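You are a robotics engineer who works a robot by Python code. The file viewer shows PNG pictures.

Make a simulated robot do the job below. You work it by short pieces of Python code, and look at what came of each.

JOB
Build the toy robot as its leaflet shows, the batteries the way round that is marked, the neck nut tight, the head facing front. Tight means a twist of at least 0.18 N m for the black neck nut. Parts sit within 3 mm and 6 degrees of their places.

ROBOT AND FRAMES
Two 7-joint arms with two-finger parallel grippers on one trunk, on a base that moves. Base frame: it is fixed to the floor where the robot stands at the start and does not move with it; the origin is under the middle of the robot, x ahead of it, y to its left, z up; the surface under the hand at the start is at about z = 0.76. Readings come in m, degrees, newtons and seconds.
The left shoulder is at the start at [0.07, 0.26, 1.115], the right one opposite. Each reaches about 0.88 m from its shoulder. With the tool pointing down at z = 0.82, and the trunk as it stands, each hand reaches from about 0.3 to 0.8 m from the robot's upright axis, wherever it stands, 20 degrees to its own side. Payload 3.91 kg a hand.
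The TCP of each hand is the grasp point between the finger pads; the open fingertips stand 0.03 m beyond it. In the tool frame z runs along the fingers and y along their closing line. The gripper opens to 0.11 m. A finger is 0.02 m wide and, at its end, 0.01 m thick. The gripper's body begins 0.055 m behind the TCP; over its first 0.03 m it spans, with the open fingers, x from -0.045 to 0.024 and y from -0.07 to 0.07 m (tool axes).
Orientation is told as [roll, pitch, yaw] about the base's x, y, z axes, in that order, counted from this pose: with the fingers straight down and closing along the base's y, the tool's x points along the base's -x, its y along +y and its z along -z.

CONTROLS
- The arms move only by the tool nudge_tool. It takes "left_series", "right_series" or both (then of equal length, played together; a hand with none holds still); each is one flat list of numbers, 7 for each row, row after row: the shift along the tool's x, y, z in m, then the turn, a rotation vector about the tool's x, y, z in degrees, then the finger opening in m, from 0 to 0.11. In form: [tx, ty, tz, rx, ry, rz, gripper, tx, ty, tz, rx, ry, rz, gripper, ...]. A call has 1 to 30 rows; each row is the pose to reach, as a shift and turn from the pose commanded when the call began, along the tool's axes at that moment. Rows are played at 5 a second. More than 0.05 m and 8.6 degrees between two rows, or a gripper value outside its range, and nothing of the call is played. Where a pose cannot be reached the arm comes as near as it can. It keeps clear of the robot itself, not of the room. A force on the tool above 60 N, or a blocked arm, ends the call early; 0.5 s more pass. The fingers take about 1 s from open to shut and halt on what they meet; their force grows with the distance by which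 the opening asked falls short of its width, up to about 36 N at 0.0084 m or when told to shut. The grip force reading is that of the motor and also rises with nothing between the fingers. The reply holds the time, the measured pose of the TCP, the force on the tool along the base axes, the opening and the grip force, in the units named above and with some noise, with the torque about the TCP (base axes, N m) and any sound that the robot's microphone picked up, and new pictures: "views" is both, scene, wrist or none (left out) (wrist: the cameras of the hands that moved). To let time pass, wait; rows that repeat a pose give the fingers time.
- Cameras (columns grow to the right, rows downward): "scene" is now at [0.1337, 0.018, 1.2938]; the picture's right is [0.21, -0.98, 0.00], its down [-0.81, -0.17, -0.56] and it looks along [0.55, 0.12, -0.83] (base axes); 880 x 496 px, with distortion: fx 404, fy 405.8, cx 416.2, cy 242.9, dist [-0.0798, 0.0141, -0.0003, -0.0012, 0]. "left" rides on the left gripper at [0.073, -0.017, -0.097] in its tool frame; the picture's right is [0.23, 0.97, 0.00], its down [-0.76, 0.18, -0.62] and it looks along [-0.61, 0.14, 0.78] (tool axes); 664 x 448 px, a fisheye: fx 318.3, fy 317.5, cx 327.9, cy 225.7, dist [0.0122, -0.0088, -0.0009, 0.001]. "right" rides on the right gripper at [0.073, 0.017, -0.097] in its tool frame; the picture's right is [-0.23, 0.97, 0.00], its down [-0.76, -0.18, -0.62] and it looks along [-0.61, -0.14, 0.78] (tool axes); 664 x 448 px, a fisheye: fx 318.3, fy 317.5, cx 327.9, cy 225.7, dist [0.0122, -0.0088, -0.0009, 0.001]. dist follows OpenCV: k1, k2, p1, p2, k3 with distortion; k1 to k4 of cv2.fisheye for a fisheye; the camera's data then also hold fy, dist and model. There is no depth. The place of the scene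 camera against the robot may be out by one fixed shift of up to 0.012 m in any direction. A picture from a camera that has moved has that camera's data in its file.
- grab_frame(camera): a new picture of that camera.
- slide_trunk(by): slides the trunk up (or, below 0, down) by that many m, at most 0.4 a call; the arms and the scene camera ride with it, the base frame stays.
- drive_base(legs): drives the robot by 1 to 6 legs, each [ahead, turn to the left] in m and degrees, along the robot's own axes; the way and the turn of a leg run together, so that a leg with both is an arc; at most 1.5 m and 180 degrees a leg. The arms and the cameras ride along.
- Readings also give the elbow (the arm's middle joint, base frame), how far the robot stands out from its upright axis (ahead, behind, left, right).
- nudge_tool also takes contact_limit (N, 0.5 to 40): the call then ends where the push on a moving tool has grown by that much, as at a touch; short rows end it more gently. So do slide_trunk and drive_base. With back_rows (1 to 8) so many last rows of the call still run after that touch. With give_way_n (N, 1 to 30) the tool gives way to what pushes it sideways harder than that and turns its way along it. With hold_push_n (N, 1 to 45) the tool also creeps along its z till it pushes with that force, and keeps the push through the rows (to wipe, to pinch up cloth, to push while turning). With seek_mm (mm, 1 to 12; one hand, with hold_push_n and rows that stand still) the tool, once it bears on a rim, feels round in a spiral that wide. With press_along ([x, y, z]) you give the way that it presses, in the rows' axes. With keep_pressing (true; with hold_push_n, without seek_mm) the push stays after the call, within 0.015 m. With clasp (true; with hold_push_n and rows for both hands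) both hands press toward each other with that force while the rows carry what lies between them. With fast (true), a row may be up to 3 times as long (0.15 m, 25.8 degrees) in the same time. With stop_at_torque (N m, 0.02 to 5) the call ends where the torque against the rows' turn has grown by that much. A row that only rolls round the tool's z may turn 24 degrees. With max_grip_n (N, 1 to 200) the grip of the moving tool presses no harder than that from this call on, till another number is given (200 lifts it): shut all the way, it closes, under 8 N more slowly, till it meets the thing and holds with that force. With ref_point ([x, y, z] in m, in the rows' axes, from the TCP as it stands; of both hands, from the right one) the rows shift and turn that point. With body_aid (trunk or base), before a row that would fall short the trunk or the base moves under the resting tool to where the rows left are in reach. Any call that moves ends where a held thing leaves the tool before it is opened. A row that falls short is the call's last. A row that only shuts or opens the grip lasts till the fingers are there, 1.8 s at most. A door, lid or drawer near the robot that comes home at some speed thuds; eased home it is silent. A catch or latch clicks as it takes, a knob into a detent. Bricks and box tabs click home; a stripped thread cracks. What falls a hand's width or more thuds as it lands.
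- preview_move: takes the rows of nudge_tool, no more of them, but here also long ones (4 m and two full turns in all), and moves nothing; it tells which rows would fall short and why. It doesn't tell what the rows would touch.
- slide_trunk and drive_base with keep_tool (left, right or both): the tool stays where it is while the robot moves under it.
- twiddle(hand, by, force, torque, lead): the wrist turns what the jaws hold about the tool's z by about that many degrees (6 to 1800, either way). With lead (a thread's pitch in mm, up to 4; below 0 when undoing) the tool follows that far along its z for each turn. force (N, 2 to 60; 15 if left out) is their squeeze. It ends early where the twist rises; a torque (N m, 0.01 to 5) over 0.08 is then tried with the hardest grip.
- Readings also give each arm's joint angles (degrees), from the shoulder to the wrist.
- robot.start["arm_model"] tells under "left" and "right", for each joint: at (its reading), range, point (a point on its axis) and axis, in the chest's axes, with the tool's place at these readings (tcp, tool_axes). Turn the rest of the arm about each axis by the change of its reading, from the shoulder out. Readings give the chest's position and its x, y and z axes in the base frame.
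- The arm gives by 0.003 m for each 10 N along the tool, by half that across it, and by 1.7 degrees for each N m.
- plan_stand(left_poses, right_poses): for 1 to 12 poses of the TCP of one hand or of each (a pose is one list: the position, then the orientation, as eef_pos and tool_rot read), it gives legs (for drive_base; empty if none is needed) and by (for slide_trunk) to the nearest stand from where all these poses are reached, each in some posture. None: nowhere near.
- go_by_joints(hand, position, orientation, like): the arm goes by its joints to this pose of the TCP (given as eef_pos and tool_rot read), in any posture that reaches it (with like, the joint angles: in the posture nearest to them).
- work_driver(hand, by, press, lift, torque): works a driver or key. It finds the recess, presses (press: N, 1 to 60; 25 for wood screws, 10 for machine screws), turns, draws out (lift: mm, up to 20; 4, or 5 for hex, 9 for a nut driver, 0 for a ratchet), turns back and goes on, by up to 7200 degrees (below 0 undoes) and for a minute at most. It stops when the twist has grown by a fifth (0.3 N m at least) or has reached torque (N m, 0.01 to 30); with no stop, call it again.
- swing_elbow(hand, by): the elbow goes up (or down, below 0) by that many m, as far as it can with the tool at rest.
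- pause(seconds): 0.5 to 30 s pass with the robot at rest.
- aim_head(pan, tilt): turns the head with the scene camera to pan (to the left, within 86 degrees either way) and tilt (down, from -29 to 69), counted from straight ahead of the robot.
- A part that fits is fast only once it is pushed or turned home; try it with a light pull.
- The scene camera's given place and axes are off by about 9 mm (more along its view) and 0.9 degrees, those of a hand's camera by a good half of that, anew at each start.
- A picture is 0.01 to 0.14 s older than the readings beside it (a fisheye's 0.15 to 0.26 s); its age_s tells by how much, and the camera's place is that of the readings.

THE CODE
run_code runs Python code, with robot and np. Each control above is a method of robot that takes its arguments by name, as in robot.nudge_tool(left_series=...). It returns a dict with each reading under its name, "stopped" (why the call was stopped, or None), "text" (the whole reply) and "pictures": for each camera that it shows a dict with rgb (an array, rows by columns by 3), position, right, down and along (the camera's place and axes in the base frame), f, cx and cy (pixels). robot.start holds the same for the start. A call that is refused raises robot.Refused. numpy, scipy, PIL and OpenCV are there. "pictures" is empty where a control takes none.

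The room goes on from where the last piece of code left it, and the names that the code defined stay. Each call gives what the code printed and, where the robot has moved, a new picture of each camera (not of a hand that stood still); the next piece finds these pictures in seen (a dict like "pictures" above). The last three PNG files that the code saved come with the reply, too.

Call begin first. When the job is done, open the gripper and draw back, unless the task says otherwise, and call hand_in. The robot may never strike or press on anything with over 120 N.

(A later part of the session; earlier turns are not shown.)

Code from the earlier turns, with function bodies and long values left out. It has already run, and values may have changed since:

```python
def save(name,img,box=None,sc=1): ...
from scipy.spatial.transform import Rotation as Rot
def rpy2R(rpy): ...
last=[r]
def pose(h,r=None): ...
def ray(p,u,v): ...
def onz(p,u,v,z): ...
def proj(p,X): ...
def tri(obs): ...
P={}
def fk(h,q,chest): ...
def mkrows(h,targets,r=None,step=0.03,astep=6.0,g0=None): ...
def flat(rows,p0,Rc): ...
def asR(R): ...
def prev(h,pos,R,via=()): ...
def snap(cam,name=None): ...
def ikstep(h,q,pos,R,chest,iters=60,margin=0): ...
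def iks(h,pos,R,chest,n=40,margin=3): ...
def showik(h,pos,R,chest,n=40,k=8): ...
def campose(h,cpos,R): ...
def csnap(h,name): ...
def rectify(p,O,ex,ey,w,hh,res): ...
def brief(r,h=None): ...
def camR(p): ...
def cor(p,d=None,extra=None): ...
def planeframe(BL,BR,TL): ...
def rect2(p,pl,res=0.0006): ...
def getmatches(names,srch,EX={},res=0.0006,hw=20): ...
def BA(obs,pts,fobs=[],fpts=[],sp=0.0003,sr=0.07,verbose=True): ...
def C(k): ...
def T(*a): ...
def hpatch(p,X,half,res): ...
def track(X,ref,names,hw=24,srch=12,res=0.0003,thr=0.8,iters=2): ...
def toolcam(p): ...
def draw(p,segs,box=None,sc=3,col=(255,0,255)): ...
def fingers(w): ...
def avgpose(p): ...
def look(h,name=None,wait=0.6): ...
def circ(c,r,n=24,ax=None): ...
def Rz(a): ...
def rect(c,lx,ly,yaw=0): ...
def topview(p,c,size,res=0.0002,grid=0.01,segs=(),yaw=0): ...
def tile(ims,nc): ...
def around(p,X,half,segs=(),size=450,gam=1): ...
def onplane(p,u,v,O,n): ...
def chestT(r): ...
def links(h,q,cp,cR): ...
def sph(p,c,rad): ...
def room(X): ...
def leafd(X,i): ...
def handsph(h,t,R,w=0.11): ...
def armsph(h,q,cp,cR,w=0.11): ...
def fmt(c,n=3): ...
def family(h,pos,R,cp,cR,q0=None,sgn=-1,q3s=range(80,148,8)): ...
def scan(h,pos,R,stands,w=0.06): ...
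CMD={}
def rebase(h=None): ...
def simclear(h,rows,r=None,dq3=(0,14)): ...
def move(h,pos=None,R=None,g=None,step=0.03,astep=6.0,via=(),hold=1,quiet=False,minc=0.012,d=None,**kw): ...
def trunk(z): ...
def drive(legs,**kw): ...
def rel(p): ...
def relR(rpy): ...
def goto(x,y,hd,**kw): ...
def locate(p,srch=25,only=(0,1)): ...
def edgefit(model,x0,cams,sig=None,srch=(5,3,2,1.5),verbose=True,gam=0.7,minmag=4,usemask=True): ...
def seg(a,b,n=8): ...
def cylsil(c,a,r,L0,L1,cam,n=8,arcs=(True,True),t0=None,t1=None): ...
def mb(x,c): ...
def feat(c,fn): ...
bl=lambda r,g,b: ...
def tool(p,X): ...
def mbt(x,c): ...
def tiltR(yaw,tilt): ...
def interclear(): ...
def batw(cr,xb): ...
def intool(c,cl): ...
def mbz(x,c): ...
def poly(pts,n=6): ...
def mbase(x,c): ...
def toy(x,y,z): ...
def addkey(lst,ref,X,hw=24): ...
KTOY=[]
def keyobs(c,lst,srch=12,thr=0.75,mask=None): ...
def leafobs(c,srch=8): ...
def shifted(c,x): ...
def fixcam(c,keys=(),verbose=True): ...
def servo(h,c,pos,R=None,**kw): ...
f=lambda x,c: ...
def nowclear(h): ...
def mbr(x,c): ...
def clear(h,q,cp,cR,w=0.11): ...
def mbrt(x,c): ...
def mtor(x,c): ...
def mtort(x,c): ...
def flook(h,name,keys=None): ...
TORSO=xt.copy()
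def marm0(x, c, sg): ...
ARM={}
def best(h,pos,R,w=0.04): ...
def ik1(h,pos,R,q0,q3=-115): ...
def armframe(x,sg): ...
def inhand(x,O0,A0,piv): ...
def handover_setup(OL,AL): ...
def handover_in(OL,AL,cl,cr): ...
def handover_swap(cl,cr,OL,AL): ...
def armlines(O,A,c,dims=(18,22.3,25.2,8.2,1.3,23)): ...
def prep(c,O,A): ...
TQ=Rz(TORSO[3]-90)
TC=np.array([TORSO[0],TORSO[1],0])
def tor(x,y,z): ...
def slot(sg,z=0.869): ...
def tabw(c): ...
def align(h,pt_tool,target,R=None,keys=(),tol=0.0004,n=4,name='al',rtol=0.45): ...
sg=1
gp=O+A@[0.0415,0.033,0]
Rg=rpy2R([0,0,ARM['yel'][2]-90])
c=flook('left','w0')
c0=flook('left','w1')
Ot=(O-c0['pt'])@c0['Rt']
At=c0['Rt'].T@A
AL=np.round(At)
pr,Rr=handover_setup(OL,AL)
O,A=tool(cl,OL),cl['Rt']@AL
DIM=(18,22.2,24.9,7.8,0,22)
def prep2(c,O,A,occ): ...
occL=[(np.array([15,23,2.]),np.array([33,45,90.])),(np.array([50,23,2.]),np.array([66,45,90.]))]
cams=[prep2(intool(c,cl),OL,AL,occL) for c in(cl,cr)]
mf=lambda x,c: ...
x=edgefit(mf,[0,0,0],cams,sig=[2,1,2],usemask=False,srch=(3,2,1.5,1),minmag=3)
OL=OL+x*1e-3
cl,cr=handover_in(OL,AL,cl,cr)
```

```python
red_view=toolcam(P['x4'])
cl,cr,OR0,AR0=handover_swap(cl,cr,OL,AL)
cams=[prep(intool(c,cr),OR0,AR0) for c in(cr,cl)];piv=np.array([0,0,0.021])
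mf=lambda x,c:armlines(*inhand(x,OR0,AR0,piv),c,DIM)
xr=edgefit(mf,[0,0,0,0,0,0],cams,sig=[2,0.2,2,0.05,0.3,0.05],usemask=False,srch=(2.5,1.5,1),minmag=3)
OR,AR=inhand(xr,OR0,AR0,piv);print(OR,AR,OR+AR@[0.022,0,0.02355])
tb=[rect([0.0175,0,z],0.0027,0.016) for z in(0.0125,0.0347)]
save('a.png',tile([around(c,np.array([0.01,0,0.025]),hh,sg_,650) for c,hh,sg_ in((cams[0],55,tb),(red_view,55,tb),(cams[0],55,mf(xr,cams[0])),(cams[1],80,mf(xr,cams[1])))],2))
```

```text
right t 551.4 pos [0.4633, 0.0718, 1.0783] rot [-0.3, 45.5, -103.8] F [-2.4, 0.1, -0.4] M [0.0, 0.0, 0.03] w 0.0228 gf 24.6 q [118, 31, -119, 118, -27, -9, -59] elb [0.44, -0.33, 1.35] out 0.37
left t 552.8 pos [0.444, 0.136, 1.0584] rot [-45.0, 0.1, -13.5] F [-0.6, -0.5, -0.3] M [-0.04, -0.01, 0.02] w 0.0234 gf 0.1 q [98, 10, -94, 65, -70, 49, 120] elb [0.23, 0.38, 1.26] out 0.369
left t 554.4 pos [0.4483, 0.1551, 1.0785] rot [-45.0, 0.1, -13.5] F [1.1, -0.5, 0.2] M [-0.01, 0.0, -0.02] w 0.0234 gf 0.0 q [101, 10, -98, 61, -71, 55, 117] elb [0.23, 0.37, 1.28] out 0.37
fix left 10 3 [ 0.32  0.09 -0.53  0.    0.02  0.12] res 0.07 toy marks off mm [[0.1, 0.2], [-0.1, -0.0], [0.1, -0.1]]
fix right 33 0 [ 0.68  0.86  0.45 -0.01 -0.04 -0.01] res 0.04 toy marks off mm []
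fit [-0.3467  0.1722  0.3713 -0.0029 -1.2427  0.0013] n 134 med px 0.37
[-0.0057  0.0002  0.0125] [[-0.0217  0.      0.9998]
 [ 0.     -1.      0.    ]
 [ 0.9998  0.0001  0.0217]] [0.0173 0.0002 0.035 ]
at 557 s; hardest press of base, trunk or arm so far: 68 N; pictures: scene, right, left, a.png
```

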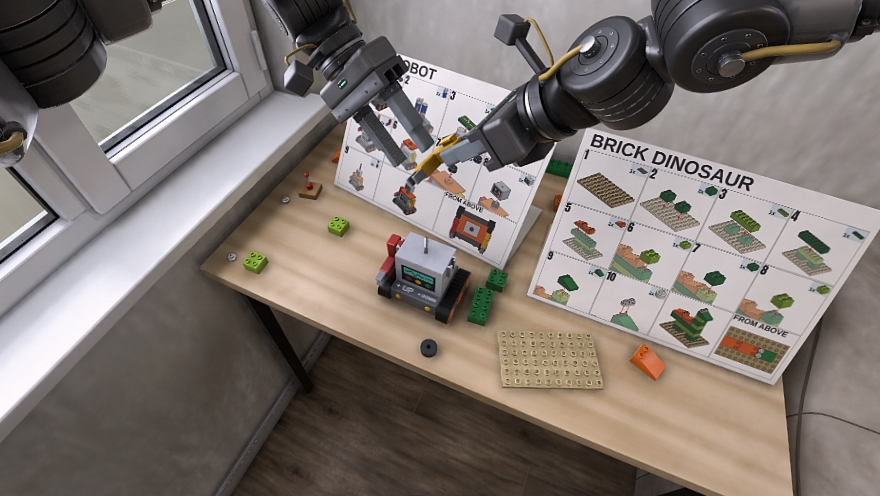

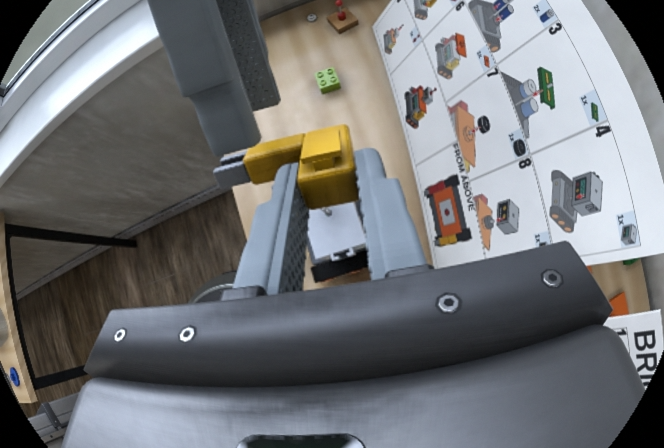

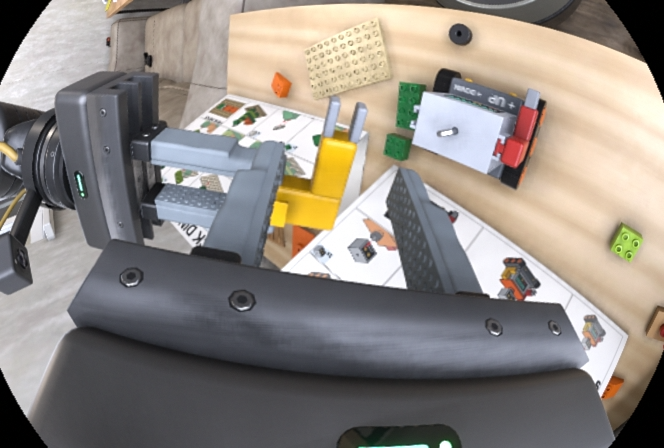

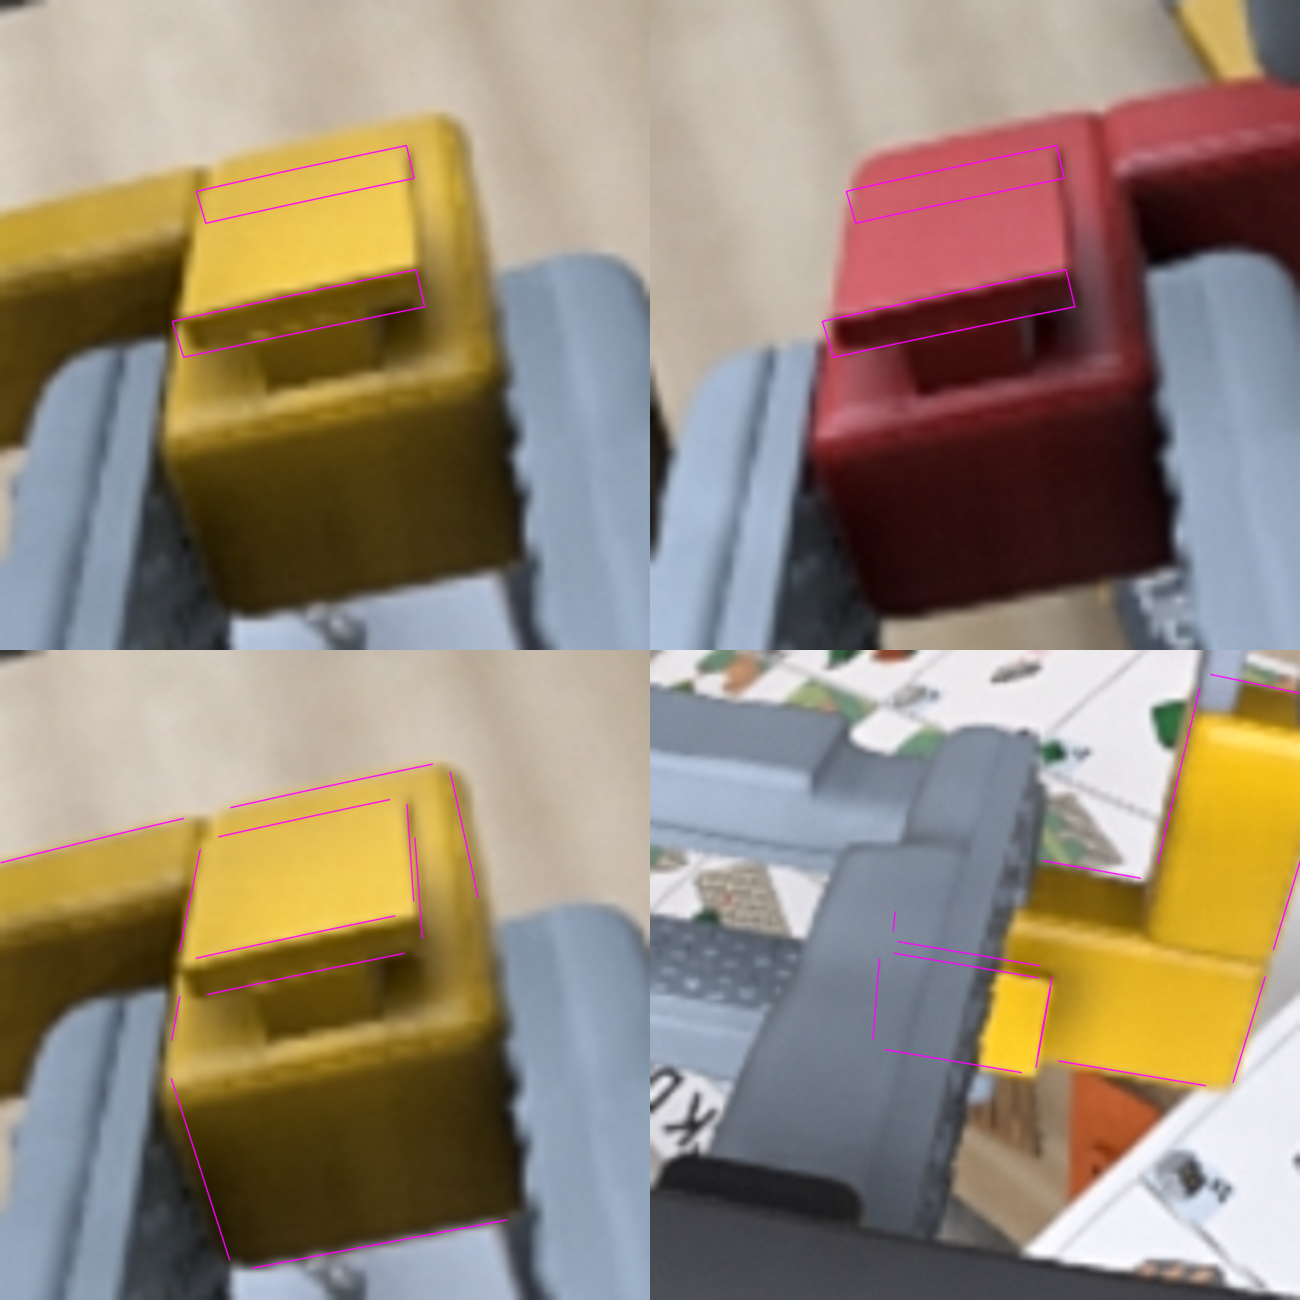

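```python
move('left',d=-0.05*CMD['left'][1][:,2],step=0.02)
move('left',rel([0.47,0.17,-0.15]),relR([0,0,-60]),g=0.11,astep=7);nowclear('left')
tab=np.array([0.0175,0.0,0.0347]);Rp=rpy2R([0,0,TORSO[3]-180])
move('right',tor(0,-0.046,1.0)-Rp@tab,Rp,astep=7);interclear()
move('right',tor(0,-0.047,0.93)-Rp@tab,Rp,step=0.02)
move('right',tor(0,-0.047,0.878)-Rp@tab,Rp,step=0.008,contact_limit=3)
cr=align('right',tab,tor(0,-0.0441,0.873),Rp,KTOY)
save('a.png',around(cr,tor(0,-0.04,0.87),100,slot(-1)+tabw(cr)+mtor(TORSO,cr),800))
```

```text
left t 558.1 pos [0.4565, 0.1888, 1.1133] rot [-45.1, 0.1, -13.6] F [-0.3, 0.7, 0.2] M [-0.01, 0.0, -0.01] w 0.0504 gf 0.1 q [108, 8, -110, 54, -70, 68, 113] elb [0.23, 0.36, 1.32] out 0.366
left t 560.2 pos [0.3041, 0.263, 1.0582] rot [0.1, -0.3, -39.0] F [0.7, 0.0, -0.2] M [-0.01, 0.02, 0.01] w 0.1095 gf 0.1 q [120, 24, -111, 116, -71, 21, 120] elb [0.14, 0.44, 1.38] out 0.459
   now left/elbow 81 sill/hand 227 toyleaf/hand 345 dinoleaf/hand 420
right t 562.3 pos [0.4392, 0.0519, 1.0356] rot [-0.2, 0.1, -95.6] F [-0.3, -0.3, -0.1] M [0.02, 0.01, -0.04] w 0.0228 gf 24.7 q [124, 5, -127, 99, -52, 29, -60] elb [0.39, -0.17, 1.4] out 0.459
hands apart 127 mm hand hand
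right t 563.7 pos [0.4381, 0.0521, 0.9653] rot [-0.2, 0.1, -95.5] F [-0.8, 0.6, 0.8] M [-0.01, 0.03, -0.02] w 0.0228 gf 24.5 q [115, 4, -128, 98, -51, 20, -61] elb [0.42, -0.16, 1.35] out 0.46
right t 566.2 pos [0.4382, 0.0509, 0.913] rot [-0.2, 0.1, -95.6] F [0.4, 0.7, -0.6] M [-0.02, -0.03, -0.03] w 0.0228 gf 24.6 q [108, 4, -127, 96, -53, 14, -63] elb [0.43, -0.15, 1.31] out 0.459
err mm [-0.09  3.04 -4.54] deg [-0.15 -0.22  0.02]
err mm [ 0.27  0.34 -0.15] deg [-0.1  -0.23  0.06]
err mm [0.16 0.25 0.09] deg [-0.11 -0.23  0.07]
at 570 s; hardest press of base, trunk or arm so far: 68 N; pictures: scene, right, left, a.png
```

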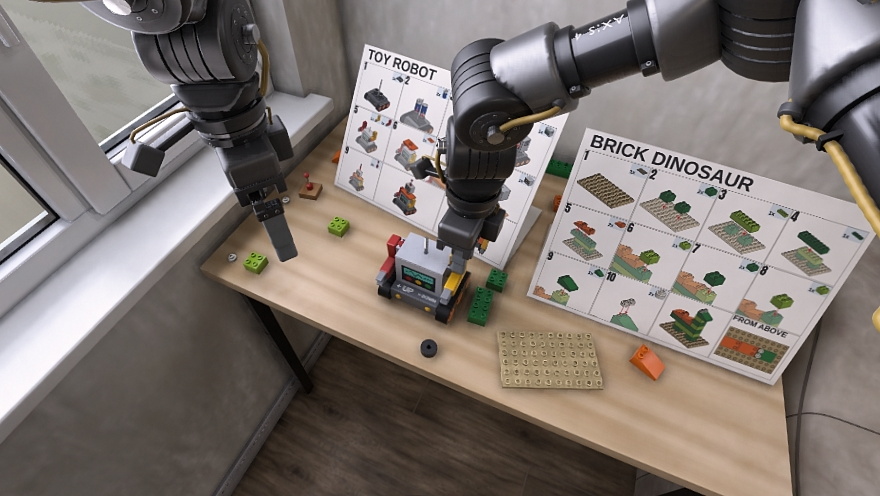

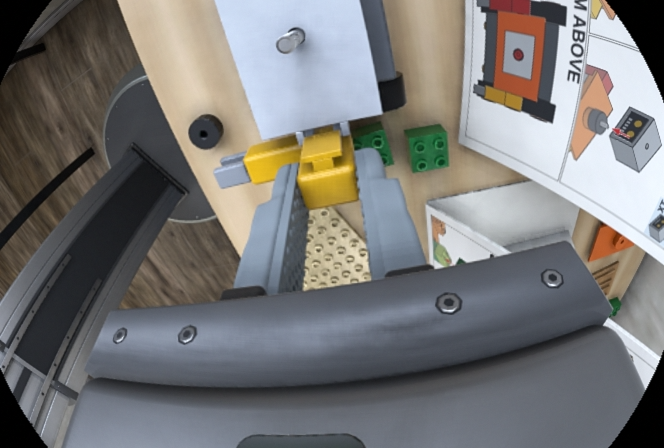

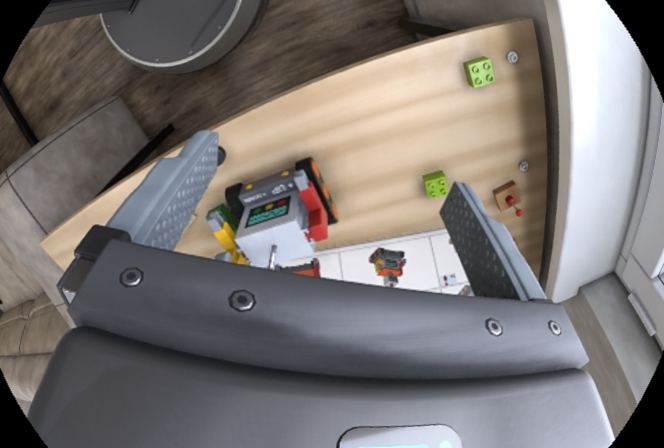

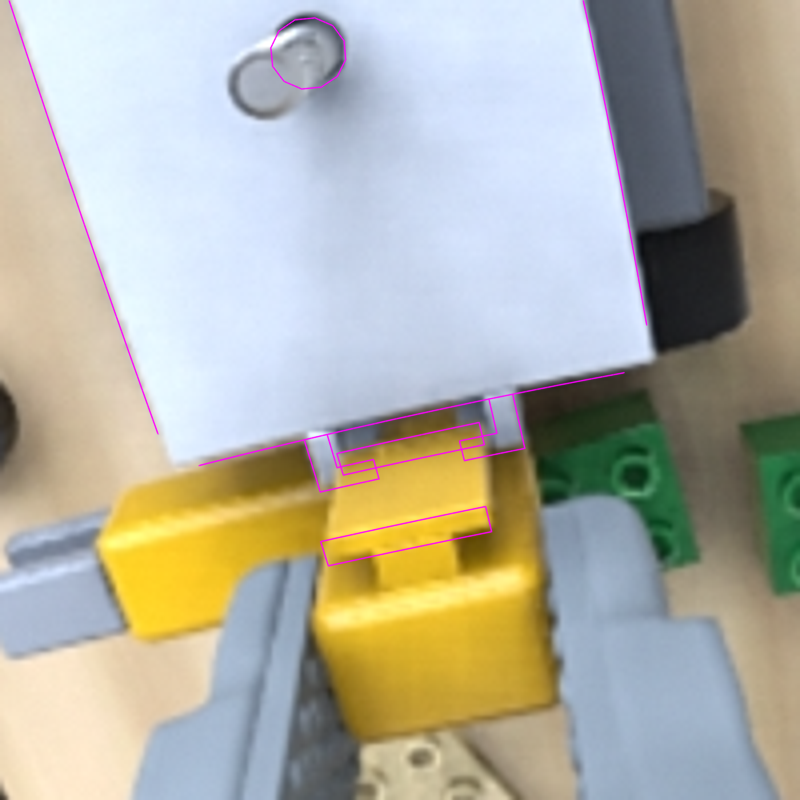

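```python
x=edgefit(mtor,TORSO,[cr],sig=[1,1,0.00005,0.5,1e-5,1e-5,1e-5],srch=(2.5,1.5,1),usemask=False)
d=(np.array([x[0],x[1],0])+Rz(x[3]-90)@[0,-0.0441,0])-tool(cr,tab);d[2]=0;print(d)
move('right',d=d,quiet=True,hold=2)
r=move('right',d=[0,0,-0.009],step=0.0012,contact_limit=2.5)
if not r['stopped']: r=move('right',d=[0,0,-0.021],step=0.0015,contact_limit=4)
cr=flook('right','y3');print('tab',(tool(cr,tab)-TC)@TQ,last[0]['right_ft_force'])
save('a.png',around(cr,tor(0,-0.045,0.87),70,[],800,gam=0.9))
```

```text
fit [ 0.4448  0.1163  0.8694 84.6038  0.0836  0.0558  0.0038] n 37 med px 0.20
[0.0005 0.0008 0.    ]
right t 572.3 pos [0.4407, 0.0541, 0.8999] rot [-0.2, 0.1, -95.5] F [-0.9, -0.9, 0.5] M [-0.03, 0.0, 0.0] w 0.0228 gf 24.3 q [106, 4, -128, 94, -52, 13, -63] elb [0.43, -0.15, 1.29] out 0.459
right t 575.8 pos [0.4387, 0.0542, 0.8817] rot [-0.3, 0.4, -95.4] F [0.3, 0.0, 0.5] M [0.03, 0.0, 0.01] w 0.0228 gf 24.1 q [104, 4, -128, 94, -52, 12, -64] elb [0.43, -0.14, 1.28] out 0.459
STOPPED stopped in row 15 (right hand): the force on the tool changed by as much as was asked; the commanded pose now lies on the row's line, as far along as the tool got
  >> stopped in row 15 (right hand): the force on the tool changed by as much as was asked; the commanded pose now lies on the row's line, as far along as the tool got
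fix right 6 0 [ 0.37  1.01 -0.35  0.    0.    0.02] res 0.07 toy marks off mm []
tab [ 0.     -0.0434  0.847 ] [-0.3, -0.2, 0.0]
at 576 s; hardest press of base, trunk or arm so far: 68 N; pictures: scene, right, a.png
```

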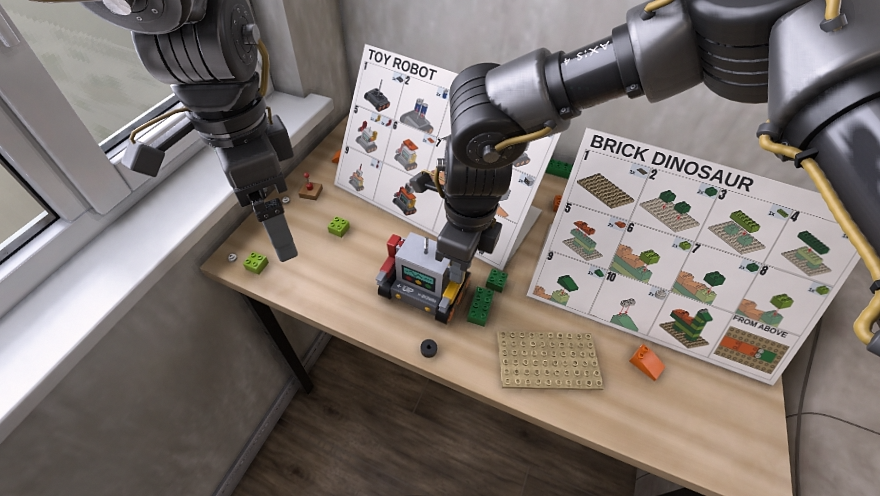

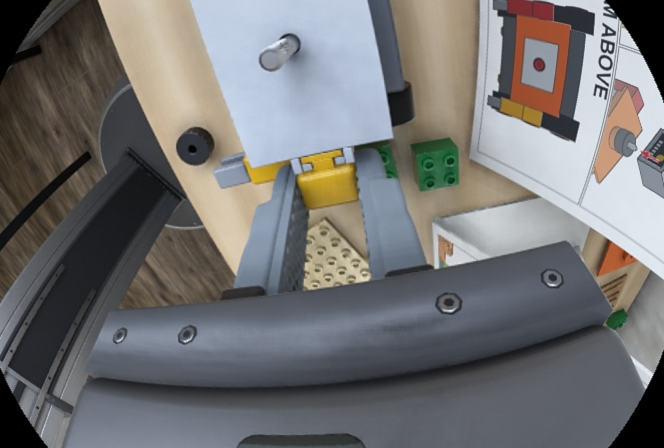

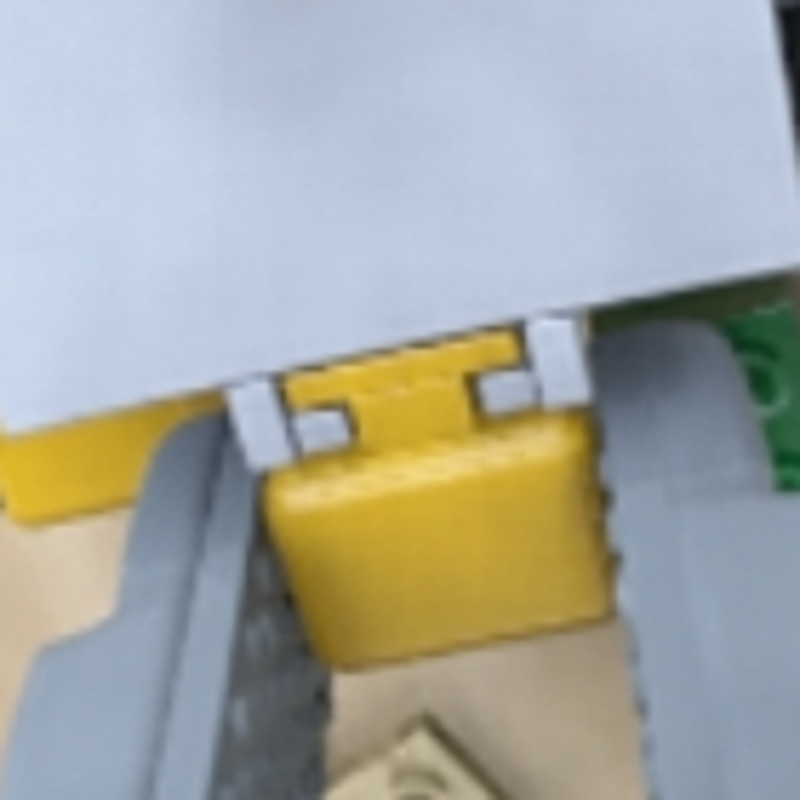

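```python
move('right',g=0.036,hold=3)
move('right',d=[0,0,0.05],step=0.01)
move('right',d=[0,0.02,0.06],step=0.02,g=0.11)
cr=flook('right','y5');save('b.png',around(cr,tor(0,0,0.86),130,[],700,gam=0.9))
move('right',rel([0.42,-0.2,-0.07]),relR([0,0,-180]),astep=8)
move('left',rel([0.39,0.12,-0.08]),relR([0,0,-90]),astep=8)
def mpl(x,c):
    return poly(rect(x[:3],x[4],x[5],x[3]),8)+[circ([x[0],x[1],x[6]],x[7],20),circ([x[0],x[1],x[6]],x[8],12)]
cams=[C(k) for k in('b0','b1','b2','b3','b4','b5','b6')]
xp=edgefit(mpl,[0.7701,-0.1983,0.769,3,0.098,0.062,0.7772,0.012,0.0035],cams,srch=(5,3,2,1.5,1))
save('a.png',tile([around(c,xp[:3],hh,mpl(xp,c),450) for c,hh in zip(cams,(70,90,100,100,100,100))],3))
drive([[0,-23.7]])
```

```text
right t 577.5 pos [0.4388, 0.0544, 0.8815] rot [-0.2, 0.2, -95.4] F [0.2, 0.7, 0.1] M [-0.02, -0.04, 0.01] w 0.0357 gf 0.0 q [104, 3, -128, 94, -52, 12, -64] elb [0.43, -0.14, 1.28] out 0.459
right t 578.9 pos [0.4371, 0.0554, 0.9314] rot [-0.1, 0.2, -95.4] F [0.7, -0.3, 0.2] M [0.0, 0.01, 0.0] w 0.0357 gf 0.0 q [109, 5, -125, 96, -54, 15, -63] elb [0.43, -0.16, 1.32] out 0.459
right t 580.3 pos [0.439, 0.0756, 0.9925] rot [-0.1, 0.5, -95.5] F [0.1, 0.1, 0.1] M [-0.01, -0.03, -0.02] w 0.1101 gf 0.0 q [115, 3, -122, 94, -58, 23, -63] elb [0.41, -0.15, 1.35] out 0.459
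fix right 22 0 [-0.01  0.46 -0.57 -0.01  0.01  0.03] res 0.04 toy marks off mm []
right t 583.3 pos [0.39, -0.0964, 1.1392] rot [0.3, -0.2, -158.7] F [0.0, -0.8, 0.2] M [0.0, 0.02, 0.0] w 0.1101 gf 0.1 q [135, 30, -111, 125, -70, 33, 3] elb [0.38, -0.34, 1.45] out 0.459
left t 584.7 pos [0.2454, 0.1896, 1.1312] rot [0.2, -0.2, -68.9] F [0.9, -0.5, -1.0] M [-0.06, 0.02, -0.01] w 0.1095 gf 0.0 q [131, 20, -102, 127, -68, 32, 109] elb [0.12, 0.4, 1.45] out 0.432
fit [ 0.7706 -0.198   0.7697 -2.5325  0.0974  0.0628  0.7785  0.0129  0.0033] n 420 med px 0.29
[-0.0696, -0.0632, -2.1] [-0.0714, -0.0643, 1.2094] None ['head pan, tilt: [-0.1, 50.0]', 'hardest press of base, trunk or arm so far: 68 N', 'stops so far: 1']
at 587 s; hardest press of base, trunk or arm so far: 68 N; pictures: scene, right, left, b.png, a.png
```

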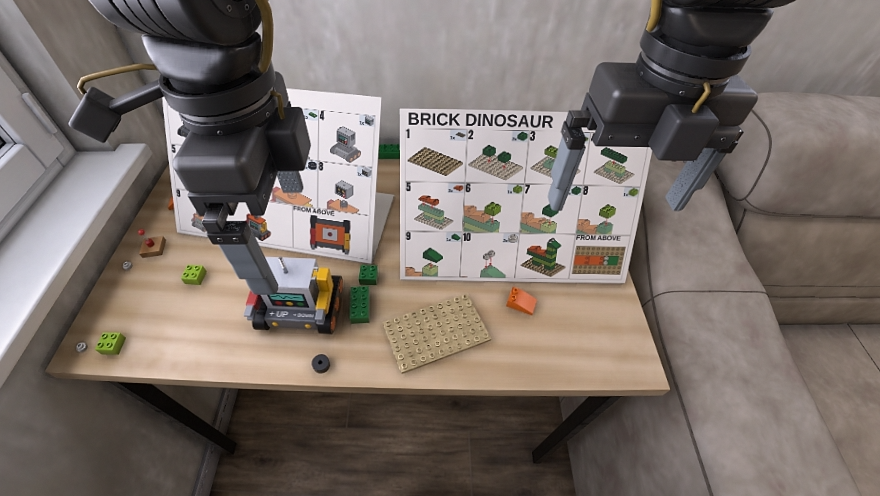

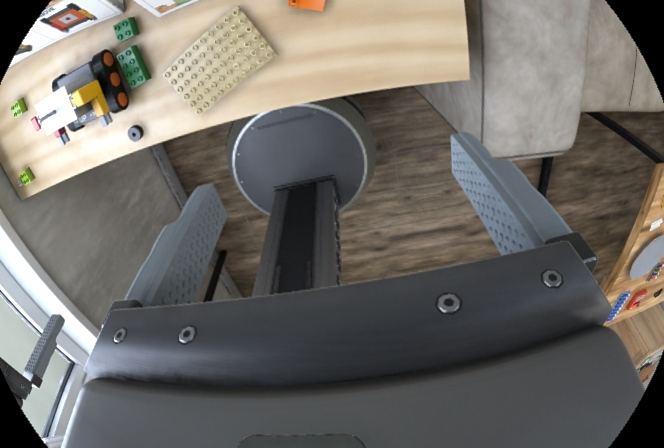

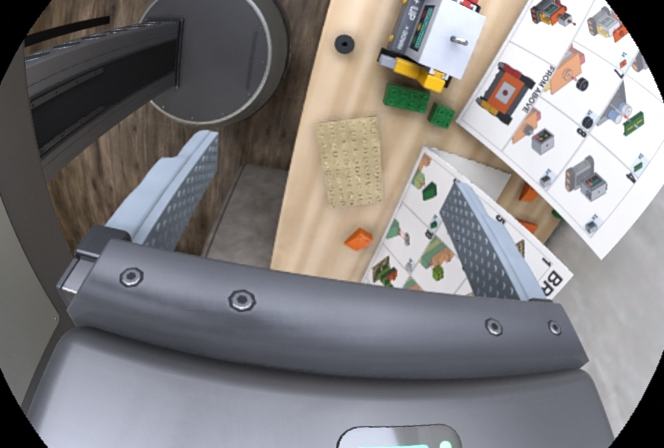

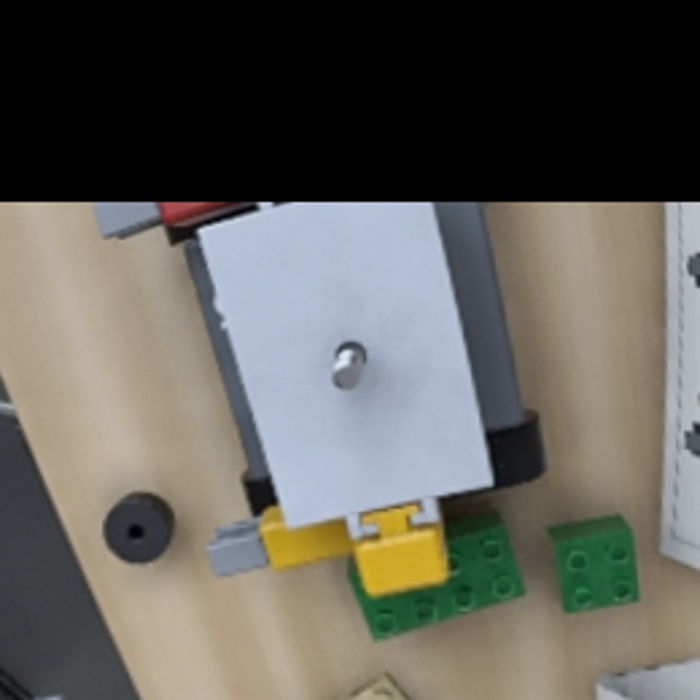

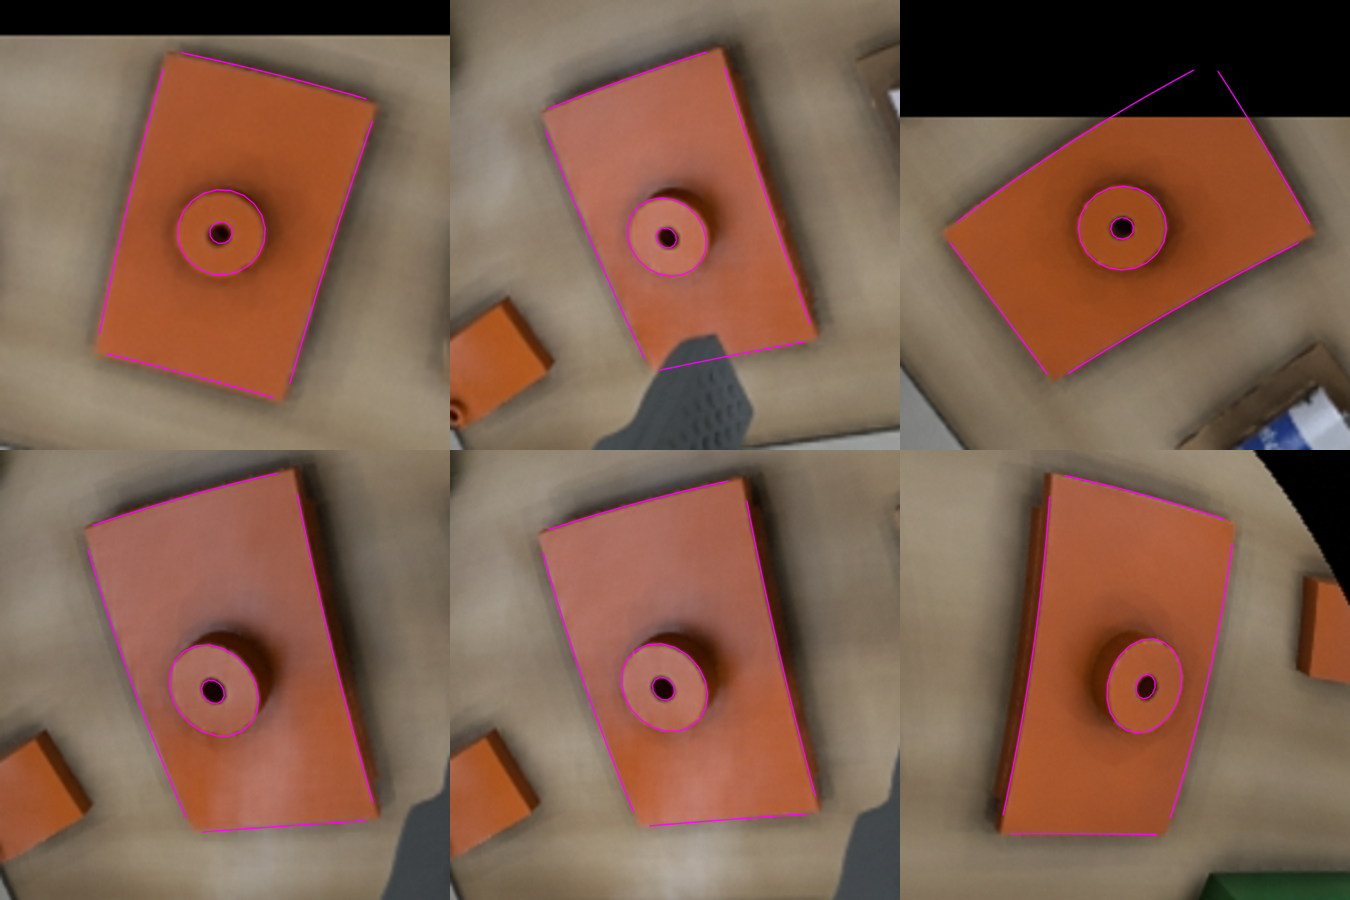

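```python
drive([[0.31,0]])
Rg=rpy2R([0,0,xp[3]-180])
move('right',[xp[0],xp[1],1.11],Rg,g=0.08)
move('right',[xp[0],xp[1],0.825],Rg,hold=2);nowclear('right')
c=cor(look('right','p0'))
x1=edgefit(mpl,xp,[c],sig=[1,1,0.0002,100,1e-4,1e-4,0.0002,1e-4,1e-5],usemask=False,srch=(3,2,1.5,1))
save('a.png',around(c,x1[:3],150,mpl(x1,c),800))
```

```text
[0.2352, -0.0733, -1.9] [0.2374, -0.0759, 1.2102] None ['head pan, tilt: [-0.1, 50.0]', 'hardest press of base, trunk or arm so far: 68 N', 'stops so far: 1']
right t 592.6 pos [0.7704, -0.1969, 1.1113] rot [0.0, 0.0, 177.6] F [1.1, 0.2, 0.6] M [0.04, 0.02, -0.01] w 0.0801 gf 0.0 q [125, 10, -117, 92, -68, 34, -9] elb [0.61, -0.38, 1.42] out 0.432
right t 595.3 pos [0.7705, -0.1991, 0.8247] rot [0.0, 0.0, 177.6] F [0.3, -0.8, -0.4] M [-0.01, 0.01, -0.01] w 0.0801 gf 0.0 q [95, 6, -127, 86, -54, 8, -10] elb [0.68, -0.37, 1.22] out 0.432
   now back/cam 54 dinoleaf/w5 80 toyleaf/hand 106 sill/hand 589
fit [ 0.7709 -0.1988  0.7697 -2.4571  0.0974  0.0628  0.7785  0.0129  0.0033] n 73 med px 0.14
at 596 s; hardest press of base, trunk or arm so far: 68 N; pictures: scene, right, left, a.png
```

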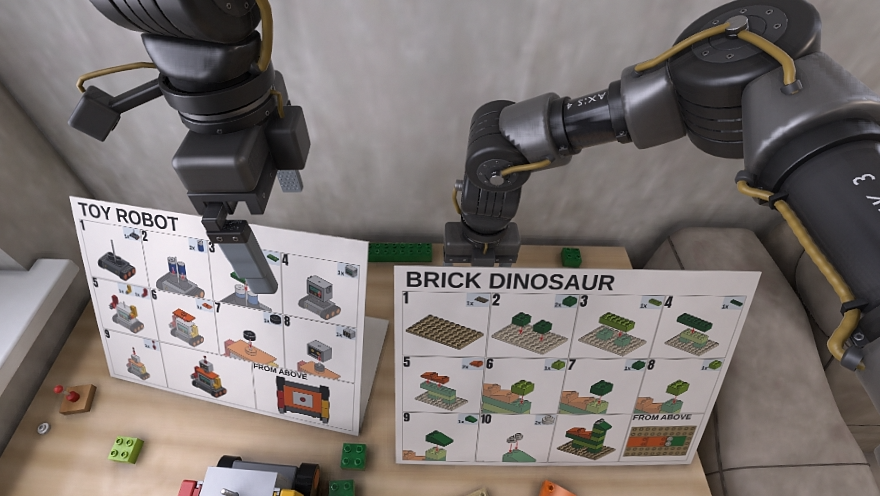

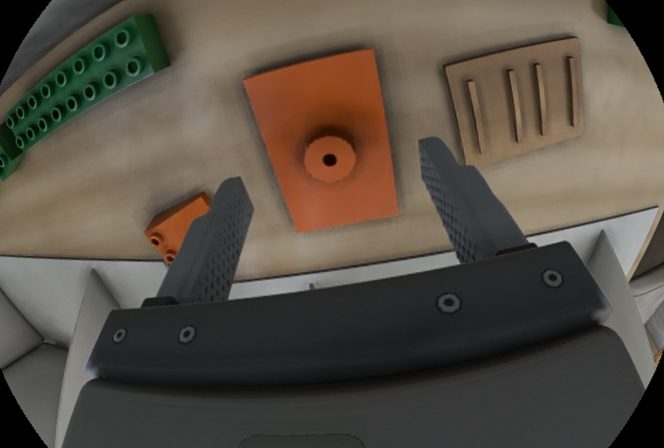

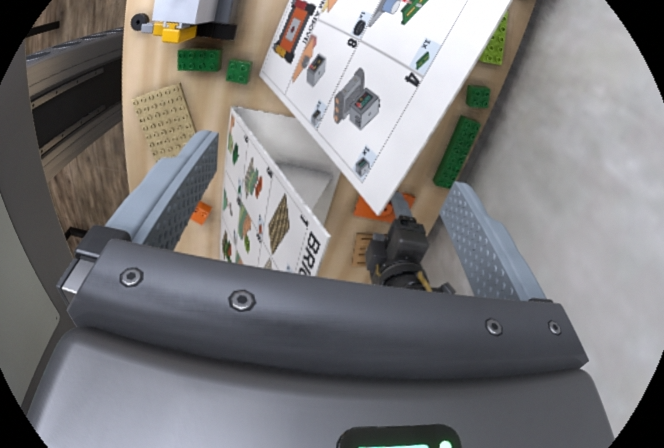

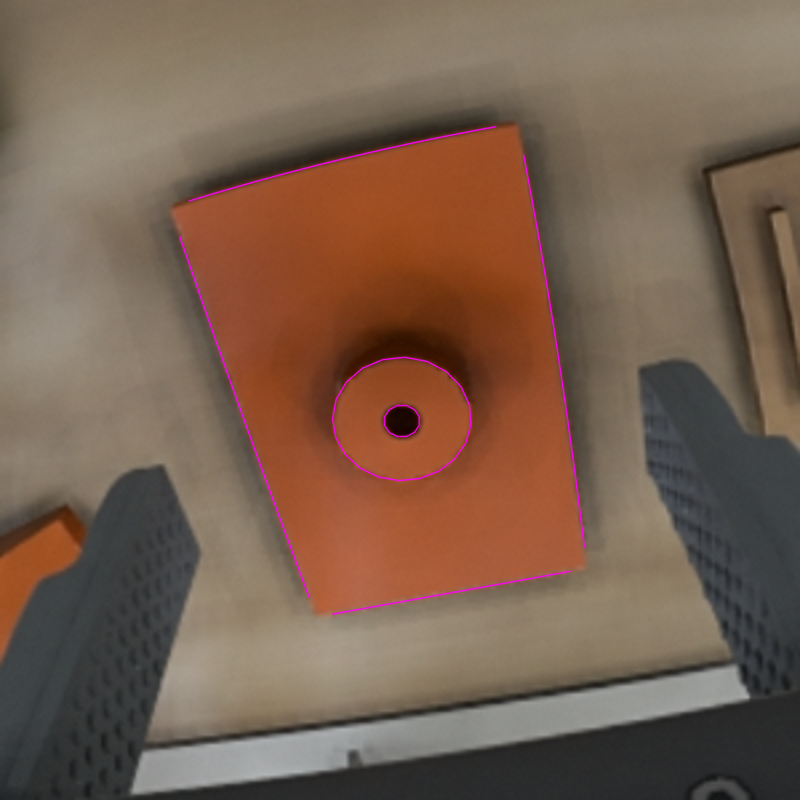

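```python
r=servo('right',c,[x1[0],x1[1],0.7915],step=0.004,contact_limit=3,g=0.075)
move('right',g=0.0,hold=4,max_grip_n=22)
assert last[0]['right_grip_width']>0.058
c0=cor(look('right','p1'));print((np.array([x1[0],x1[1],0.7697])-c0['pt'])@c0['Rt'])
move('right',d=[0,0,0.04],step=0.01)
move('right',[0.77,-0.21,1.12])
move('right',rel([0.42,-0.2,-0.07]),relR([0,0,-150]))
drive([[-0.30,0],[0,23]])
look('right','p2');tc=toolcam(P['p2'])
def mplt(x,c):
    Q=Rot.from_euler('xyz',x[3:6],degrees=True).as_matrix()
    return [x[:3]+l@Q.T for l in poly(rect([0,0,0],0.0974,0.0628),8)+[circ([0,0,-0.0088],0.0129,20),circ([0,0,-0.0088],0.0034,12)]]
xpt=edgefit(mplt,[0,0,0.0218,0,0,0],[tc],sig=[1,1,0.001,0.3,0.3,0.5],usemask=False,srch=(3,2,1.5,1))
save('a.png',around(tc,xpt[:3],150,mplt(xpt,tc),800))
```

```text
right t 598.2 pos [0.7709, -0.1996, 0.7907] rot [0.0, 0.0, 177.6] F [0.1, -0.5, 0.3] M [-0.03, 0.02, 0.0] w 0.0748 gf 0.0 q [90, 7, -125, 82, -55, 4, -13] elb [0.67, -0.37, 1.19] out 0.432
right t 600.0 pos [0.77, -0.1991, 0.7913] rot [0.0, 0.0, 177.6] F [0.3, -0.3, -0.2] M [-0.01, 0.01, -0.02] w 0.0628 gf 20.8 q [90, 7, -125, 82, -55, 4, -13] elb [0.68, -0.37, 1.19] out 0.432
[0.0011 0.0002 0.0213]
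right t 602.0 pos [0.7705, -0.199, 0.8313] rot [0.0, 0.0, 177.6] F [0.1, 1.7, -0.8] M [0.03, 0.02, 0.03] w 0.0628 gf 20.0 q [94, 8, -123, 86, -58, 6, -11] elb [0.67, -0.38, 1.22] out 0.432
right t 604.7 pos [0.7685, -0.2073, 1.1204] rot [0.0, -0.1, 177.5] F [-0.6, -0.1, -1.3] M [-0.01, 0.0, 0.0] w 0.0628 gf 19.8 q [126, 11, -116, 92, -70, 35, -11] elb [0.61, -0.39, 1.42] out 0.431
right t 606.5 pos [0.6457, -0.2892, 1.1385] rot [-0.1, 0.1, -152.3] F [0.0, -0.8, -0.7] M [0.0, 0.03, -0.04] w 0.0628 gf 20.2 q [136, 30, -112, 125, -68, 33, -26] elb [0.54, -0.51, 1.45] out 0.432
[-0.0586, -0.0598, 21.2] [-0.0606, -0.0647, 1.211] None ['head pan, tilt: [-0.1, 50.0]', 'hardest press of base, trunk or arm so far: 68 N', 'stops so far: 1']
fit [ 0.0012  0.0003  0.021  -0.0498 -0.004   0.1847] n 70 med px 0.26
at 611 s; hardest press of base, trunk or arm so far: 68 N; pictures: scene, right, left, a.png
```

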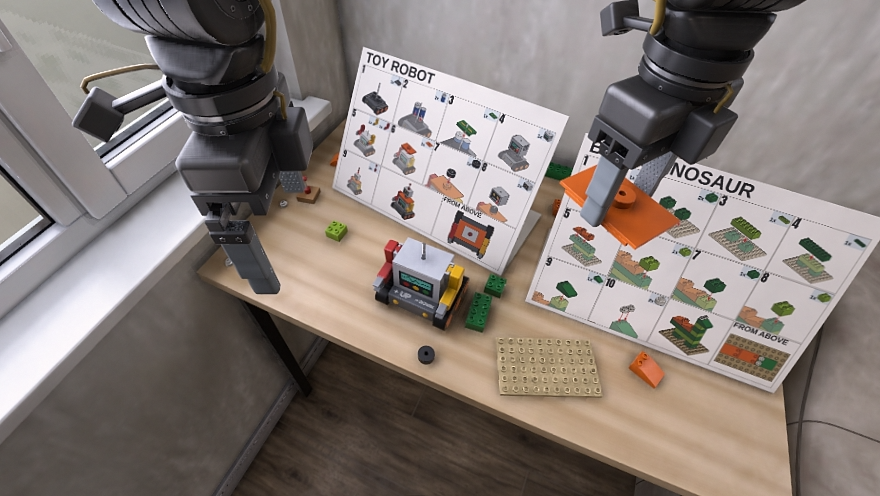

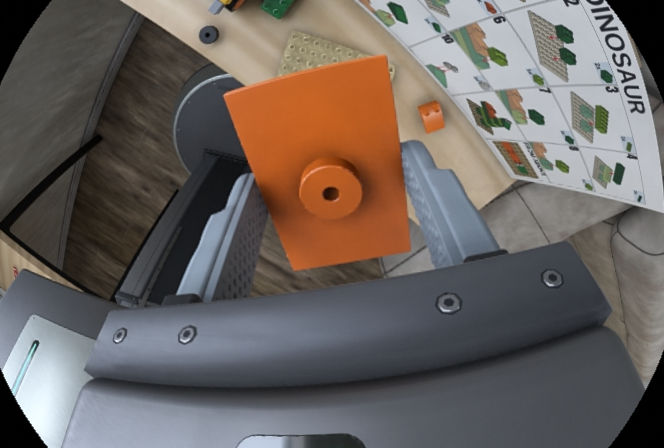

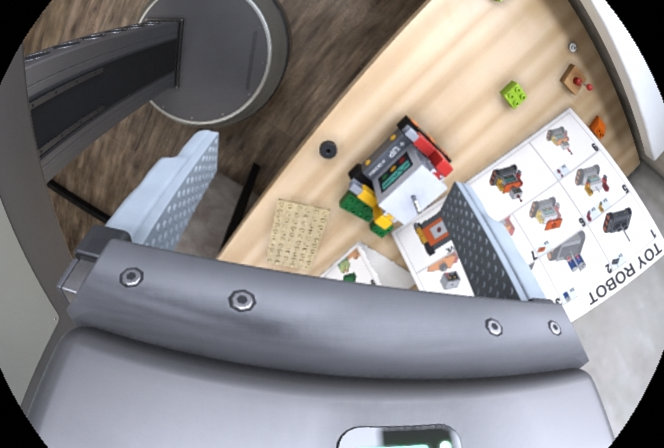

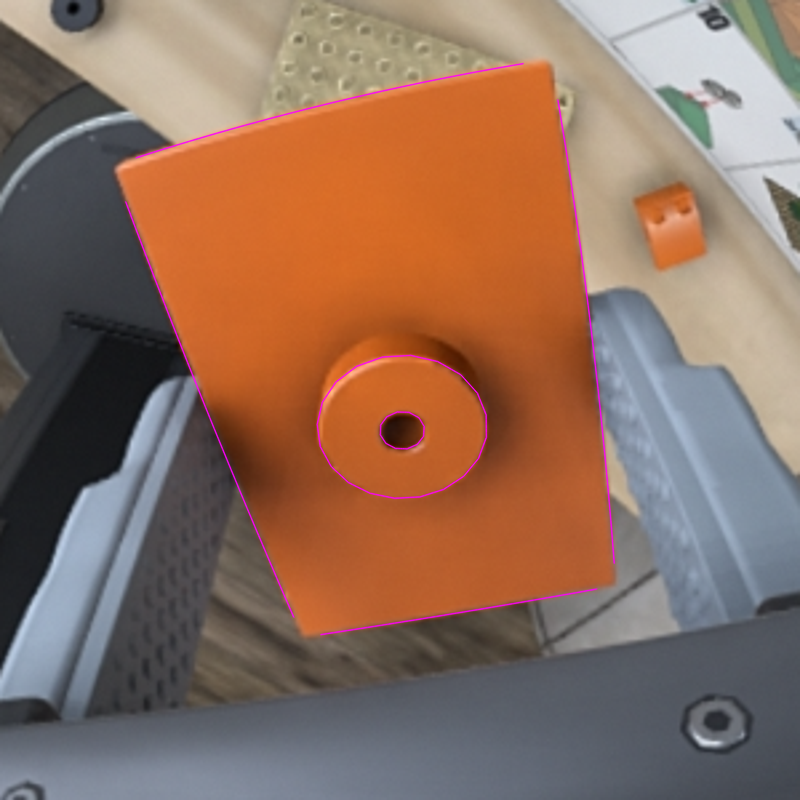

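```python
move('left',rel([0.47,0.17,-0.15]),relR([0,0,-60]),g=0.11,astep=7);nowclear('left')
hole=np.array([0.0012,0.0002,0.021]);Rp=rpy2R([0,0,TORSO[3]-180]);ROD=np.array([0.4448,0.1163,0])
move('right',ROD+[0,0,1.0]-Rp@hole,Rp,astep=7);interclear()
move('right',ROD+[0,0,0.92]-Rp@hole,Rp,step=0.015)
cr=align('right',hole,ROD+[0,0,0.9155],Rp,KTOY)
r=move('right',d=[0,0,-0.014],step=0.0012,contact_limit=2.5)
print('top z',pose('right')[0][2]-hole[2])
if not r['stopped']:
    r=move('right',d=[0,0,-0.031],step=0.002,contact_limit=4)
cr=flook('right','p3');print('plate',tool(cr,hole)-ROD,last[0]['right_ft_force'])
cs=flook('scene','p4');save('a.png',around(cs,toy(0,0,0.85),60,[],800,gam=0.8))
```

```text
left t 613.1 pos [0.3133, 0.2625, 1.0617] rot [0.3, 0.0, -38.5] F [0.1, -0.4, 0.6] M [0.01, 0.01, 0.02] w 0.1095 gf 0.0 q [121, 24, -111, 116, -71, 22, 120] elb [0.16, 0.44, 1.38] out 0.459
   now left/elbow 80 sill/hand 226 toyleaf/hand 339 dinoleaf/hand 416
right t 615.4 pos [0.4465, 0.115, 1.0208] rot [0.2, -0.2, -95.4] F [0.6, -0.6, 0.1] M [0.03, 0.03, 0.01] w 0.0628 gf 19.8 q [117, -3, -121, 86, -60, 29, -64] elb [0.4, -0.12, 1.37] out 0.459
hands apart 77 mm hand hand
right t 616.9 pos [0.4448, 0.1165, 0.9385] rot [0.2, -0.2, -95.5] F [0.1, -0.2, -0.2] M [0.04, 0.0, 0.01] w 0.0628 gf 20.0 q [108, -4, -124, 85, -57, 21, -64] elb [0.41, -0.1, 1.31] out 0.459
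err mm [-0.06 -0.24 -3.  ] deg [0.23 0.14 0.07]
err mm [ 0.32  0.71 -0.05] deg [0.23 0.11 0.11]
err mm [-0.34 -0.74  0.27] deg [0.25 0.15 0.1 ]
err mm [-0.39 -0.72  0.27] deg [0.25 0.15 0.1 ]
err mm [ 0.01  0.61 -0.57] deg [0.25 0.13 0.04]
right t 624.9 pos [0.4444, 0.1149, 0.9312] rot [0.2, -0.2, -95.5] F [0.1, 0.6, -0.3] M [0.01, 0.01, -0.01] w 0.0628 gf 20.3 q [107, -4, -124, 84, -56, 20, -64] elb [0.42, -0.1, 1.31] out 0.459
STOPPED stopped in row 8 (right hand): the force on the tool changed by as much as was asked; the commanded pose now lies on the row's line, as far along as the tool got
  >> stopped in row 8 (right hand): the force on the tool changed by as much as was asked; the commanded pose now lies on the row's line, as far along as the tool got
top z 0.9102
fix right 13 0 [ 0.9   0.71 -0.71  0.   -0.01  0.02] res 0.04 toy marks off mm []
plate [ 0.0003 -0.0002  0.9095] [-0.8, 0.0, 0.2]
fix scene 98 3 [-0.06  0.48  0.01  0.02 -0.    0.  ] res 0.05 toy marks off mm [[-0.3, 0.5], [-0.3, 0.1], [0.2, 0.3]]
at 626 s; hardest press of base, trunk or arm so far: 68 N; pictures: scene, right, left, a.png
```

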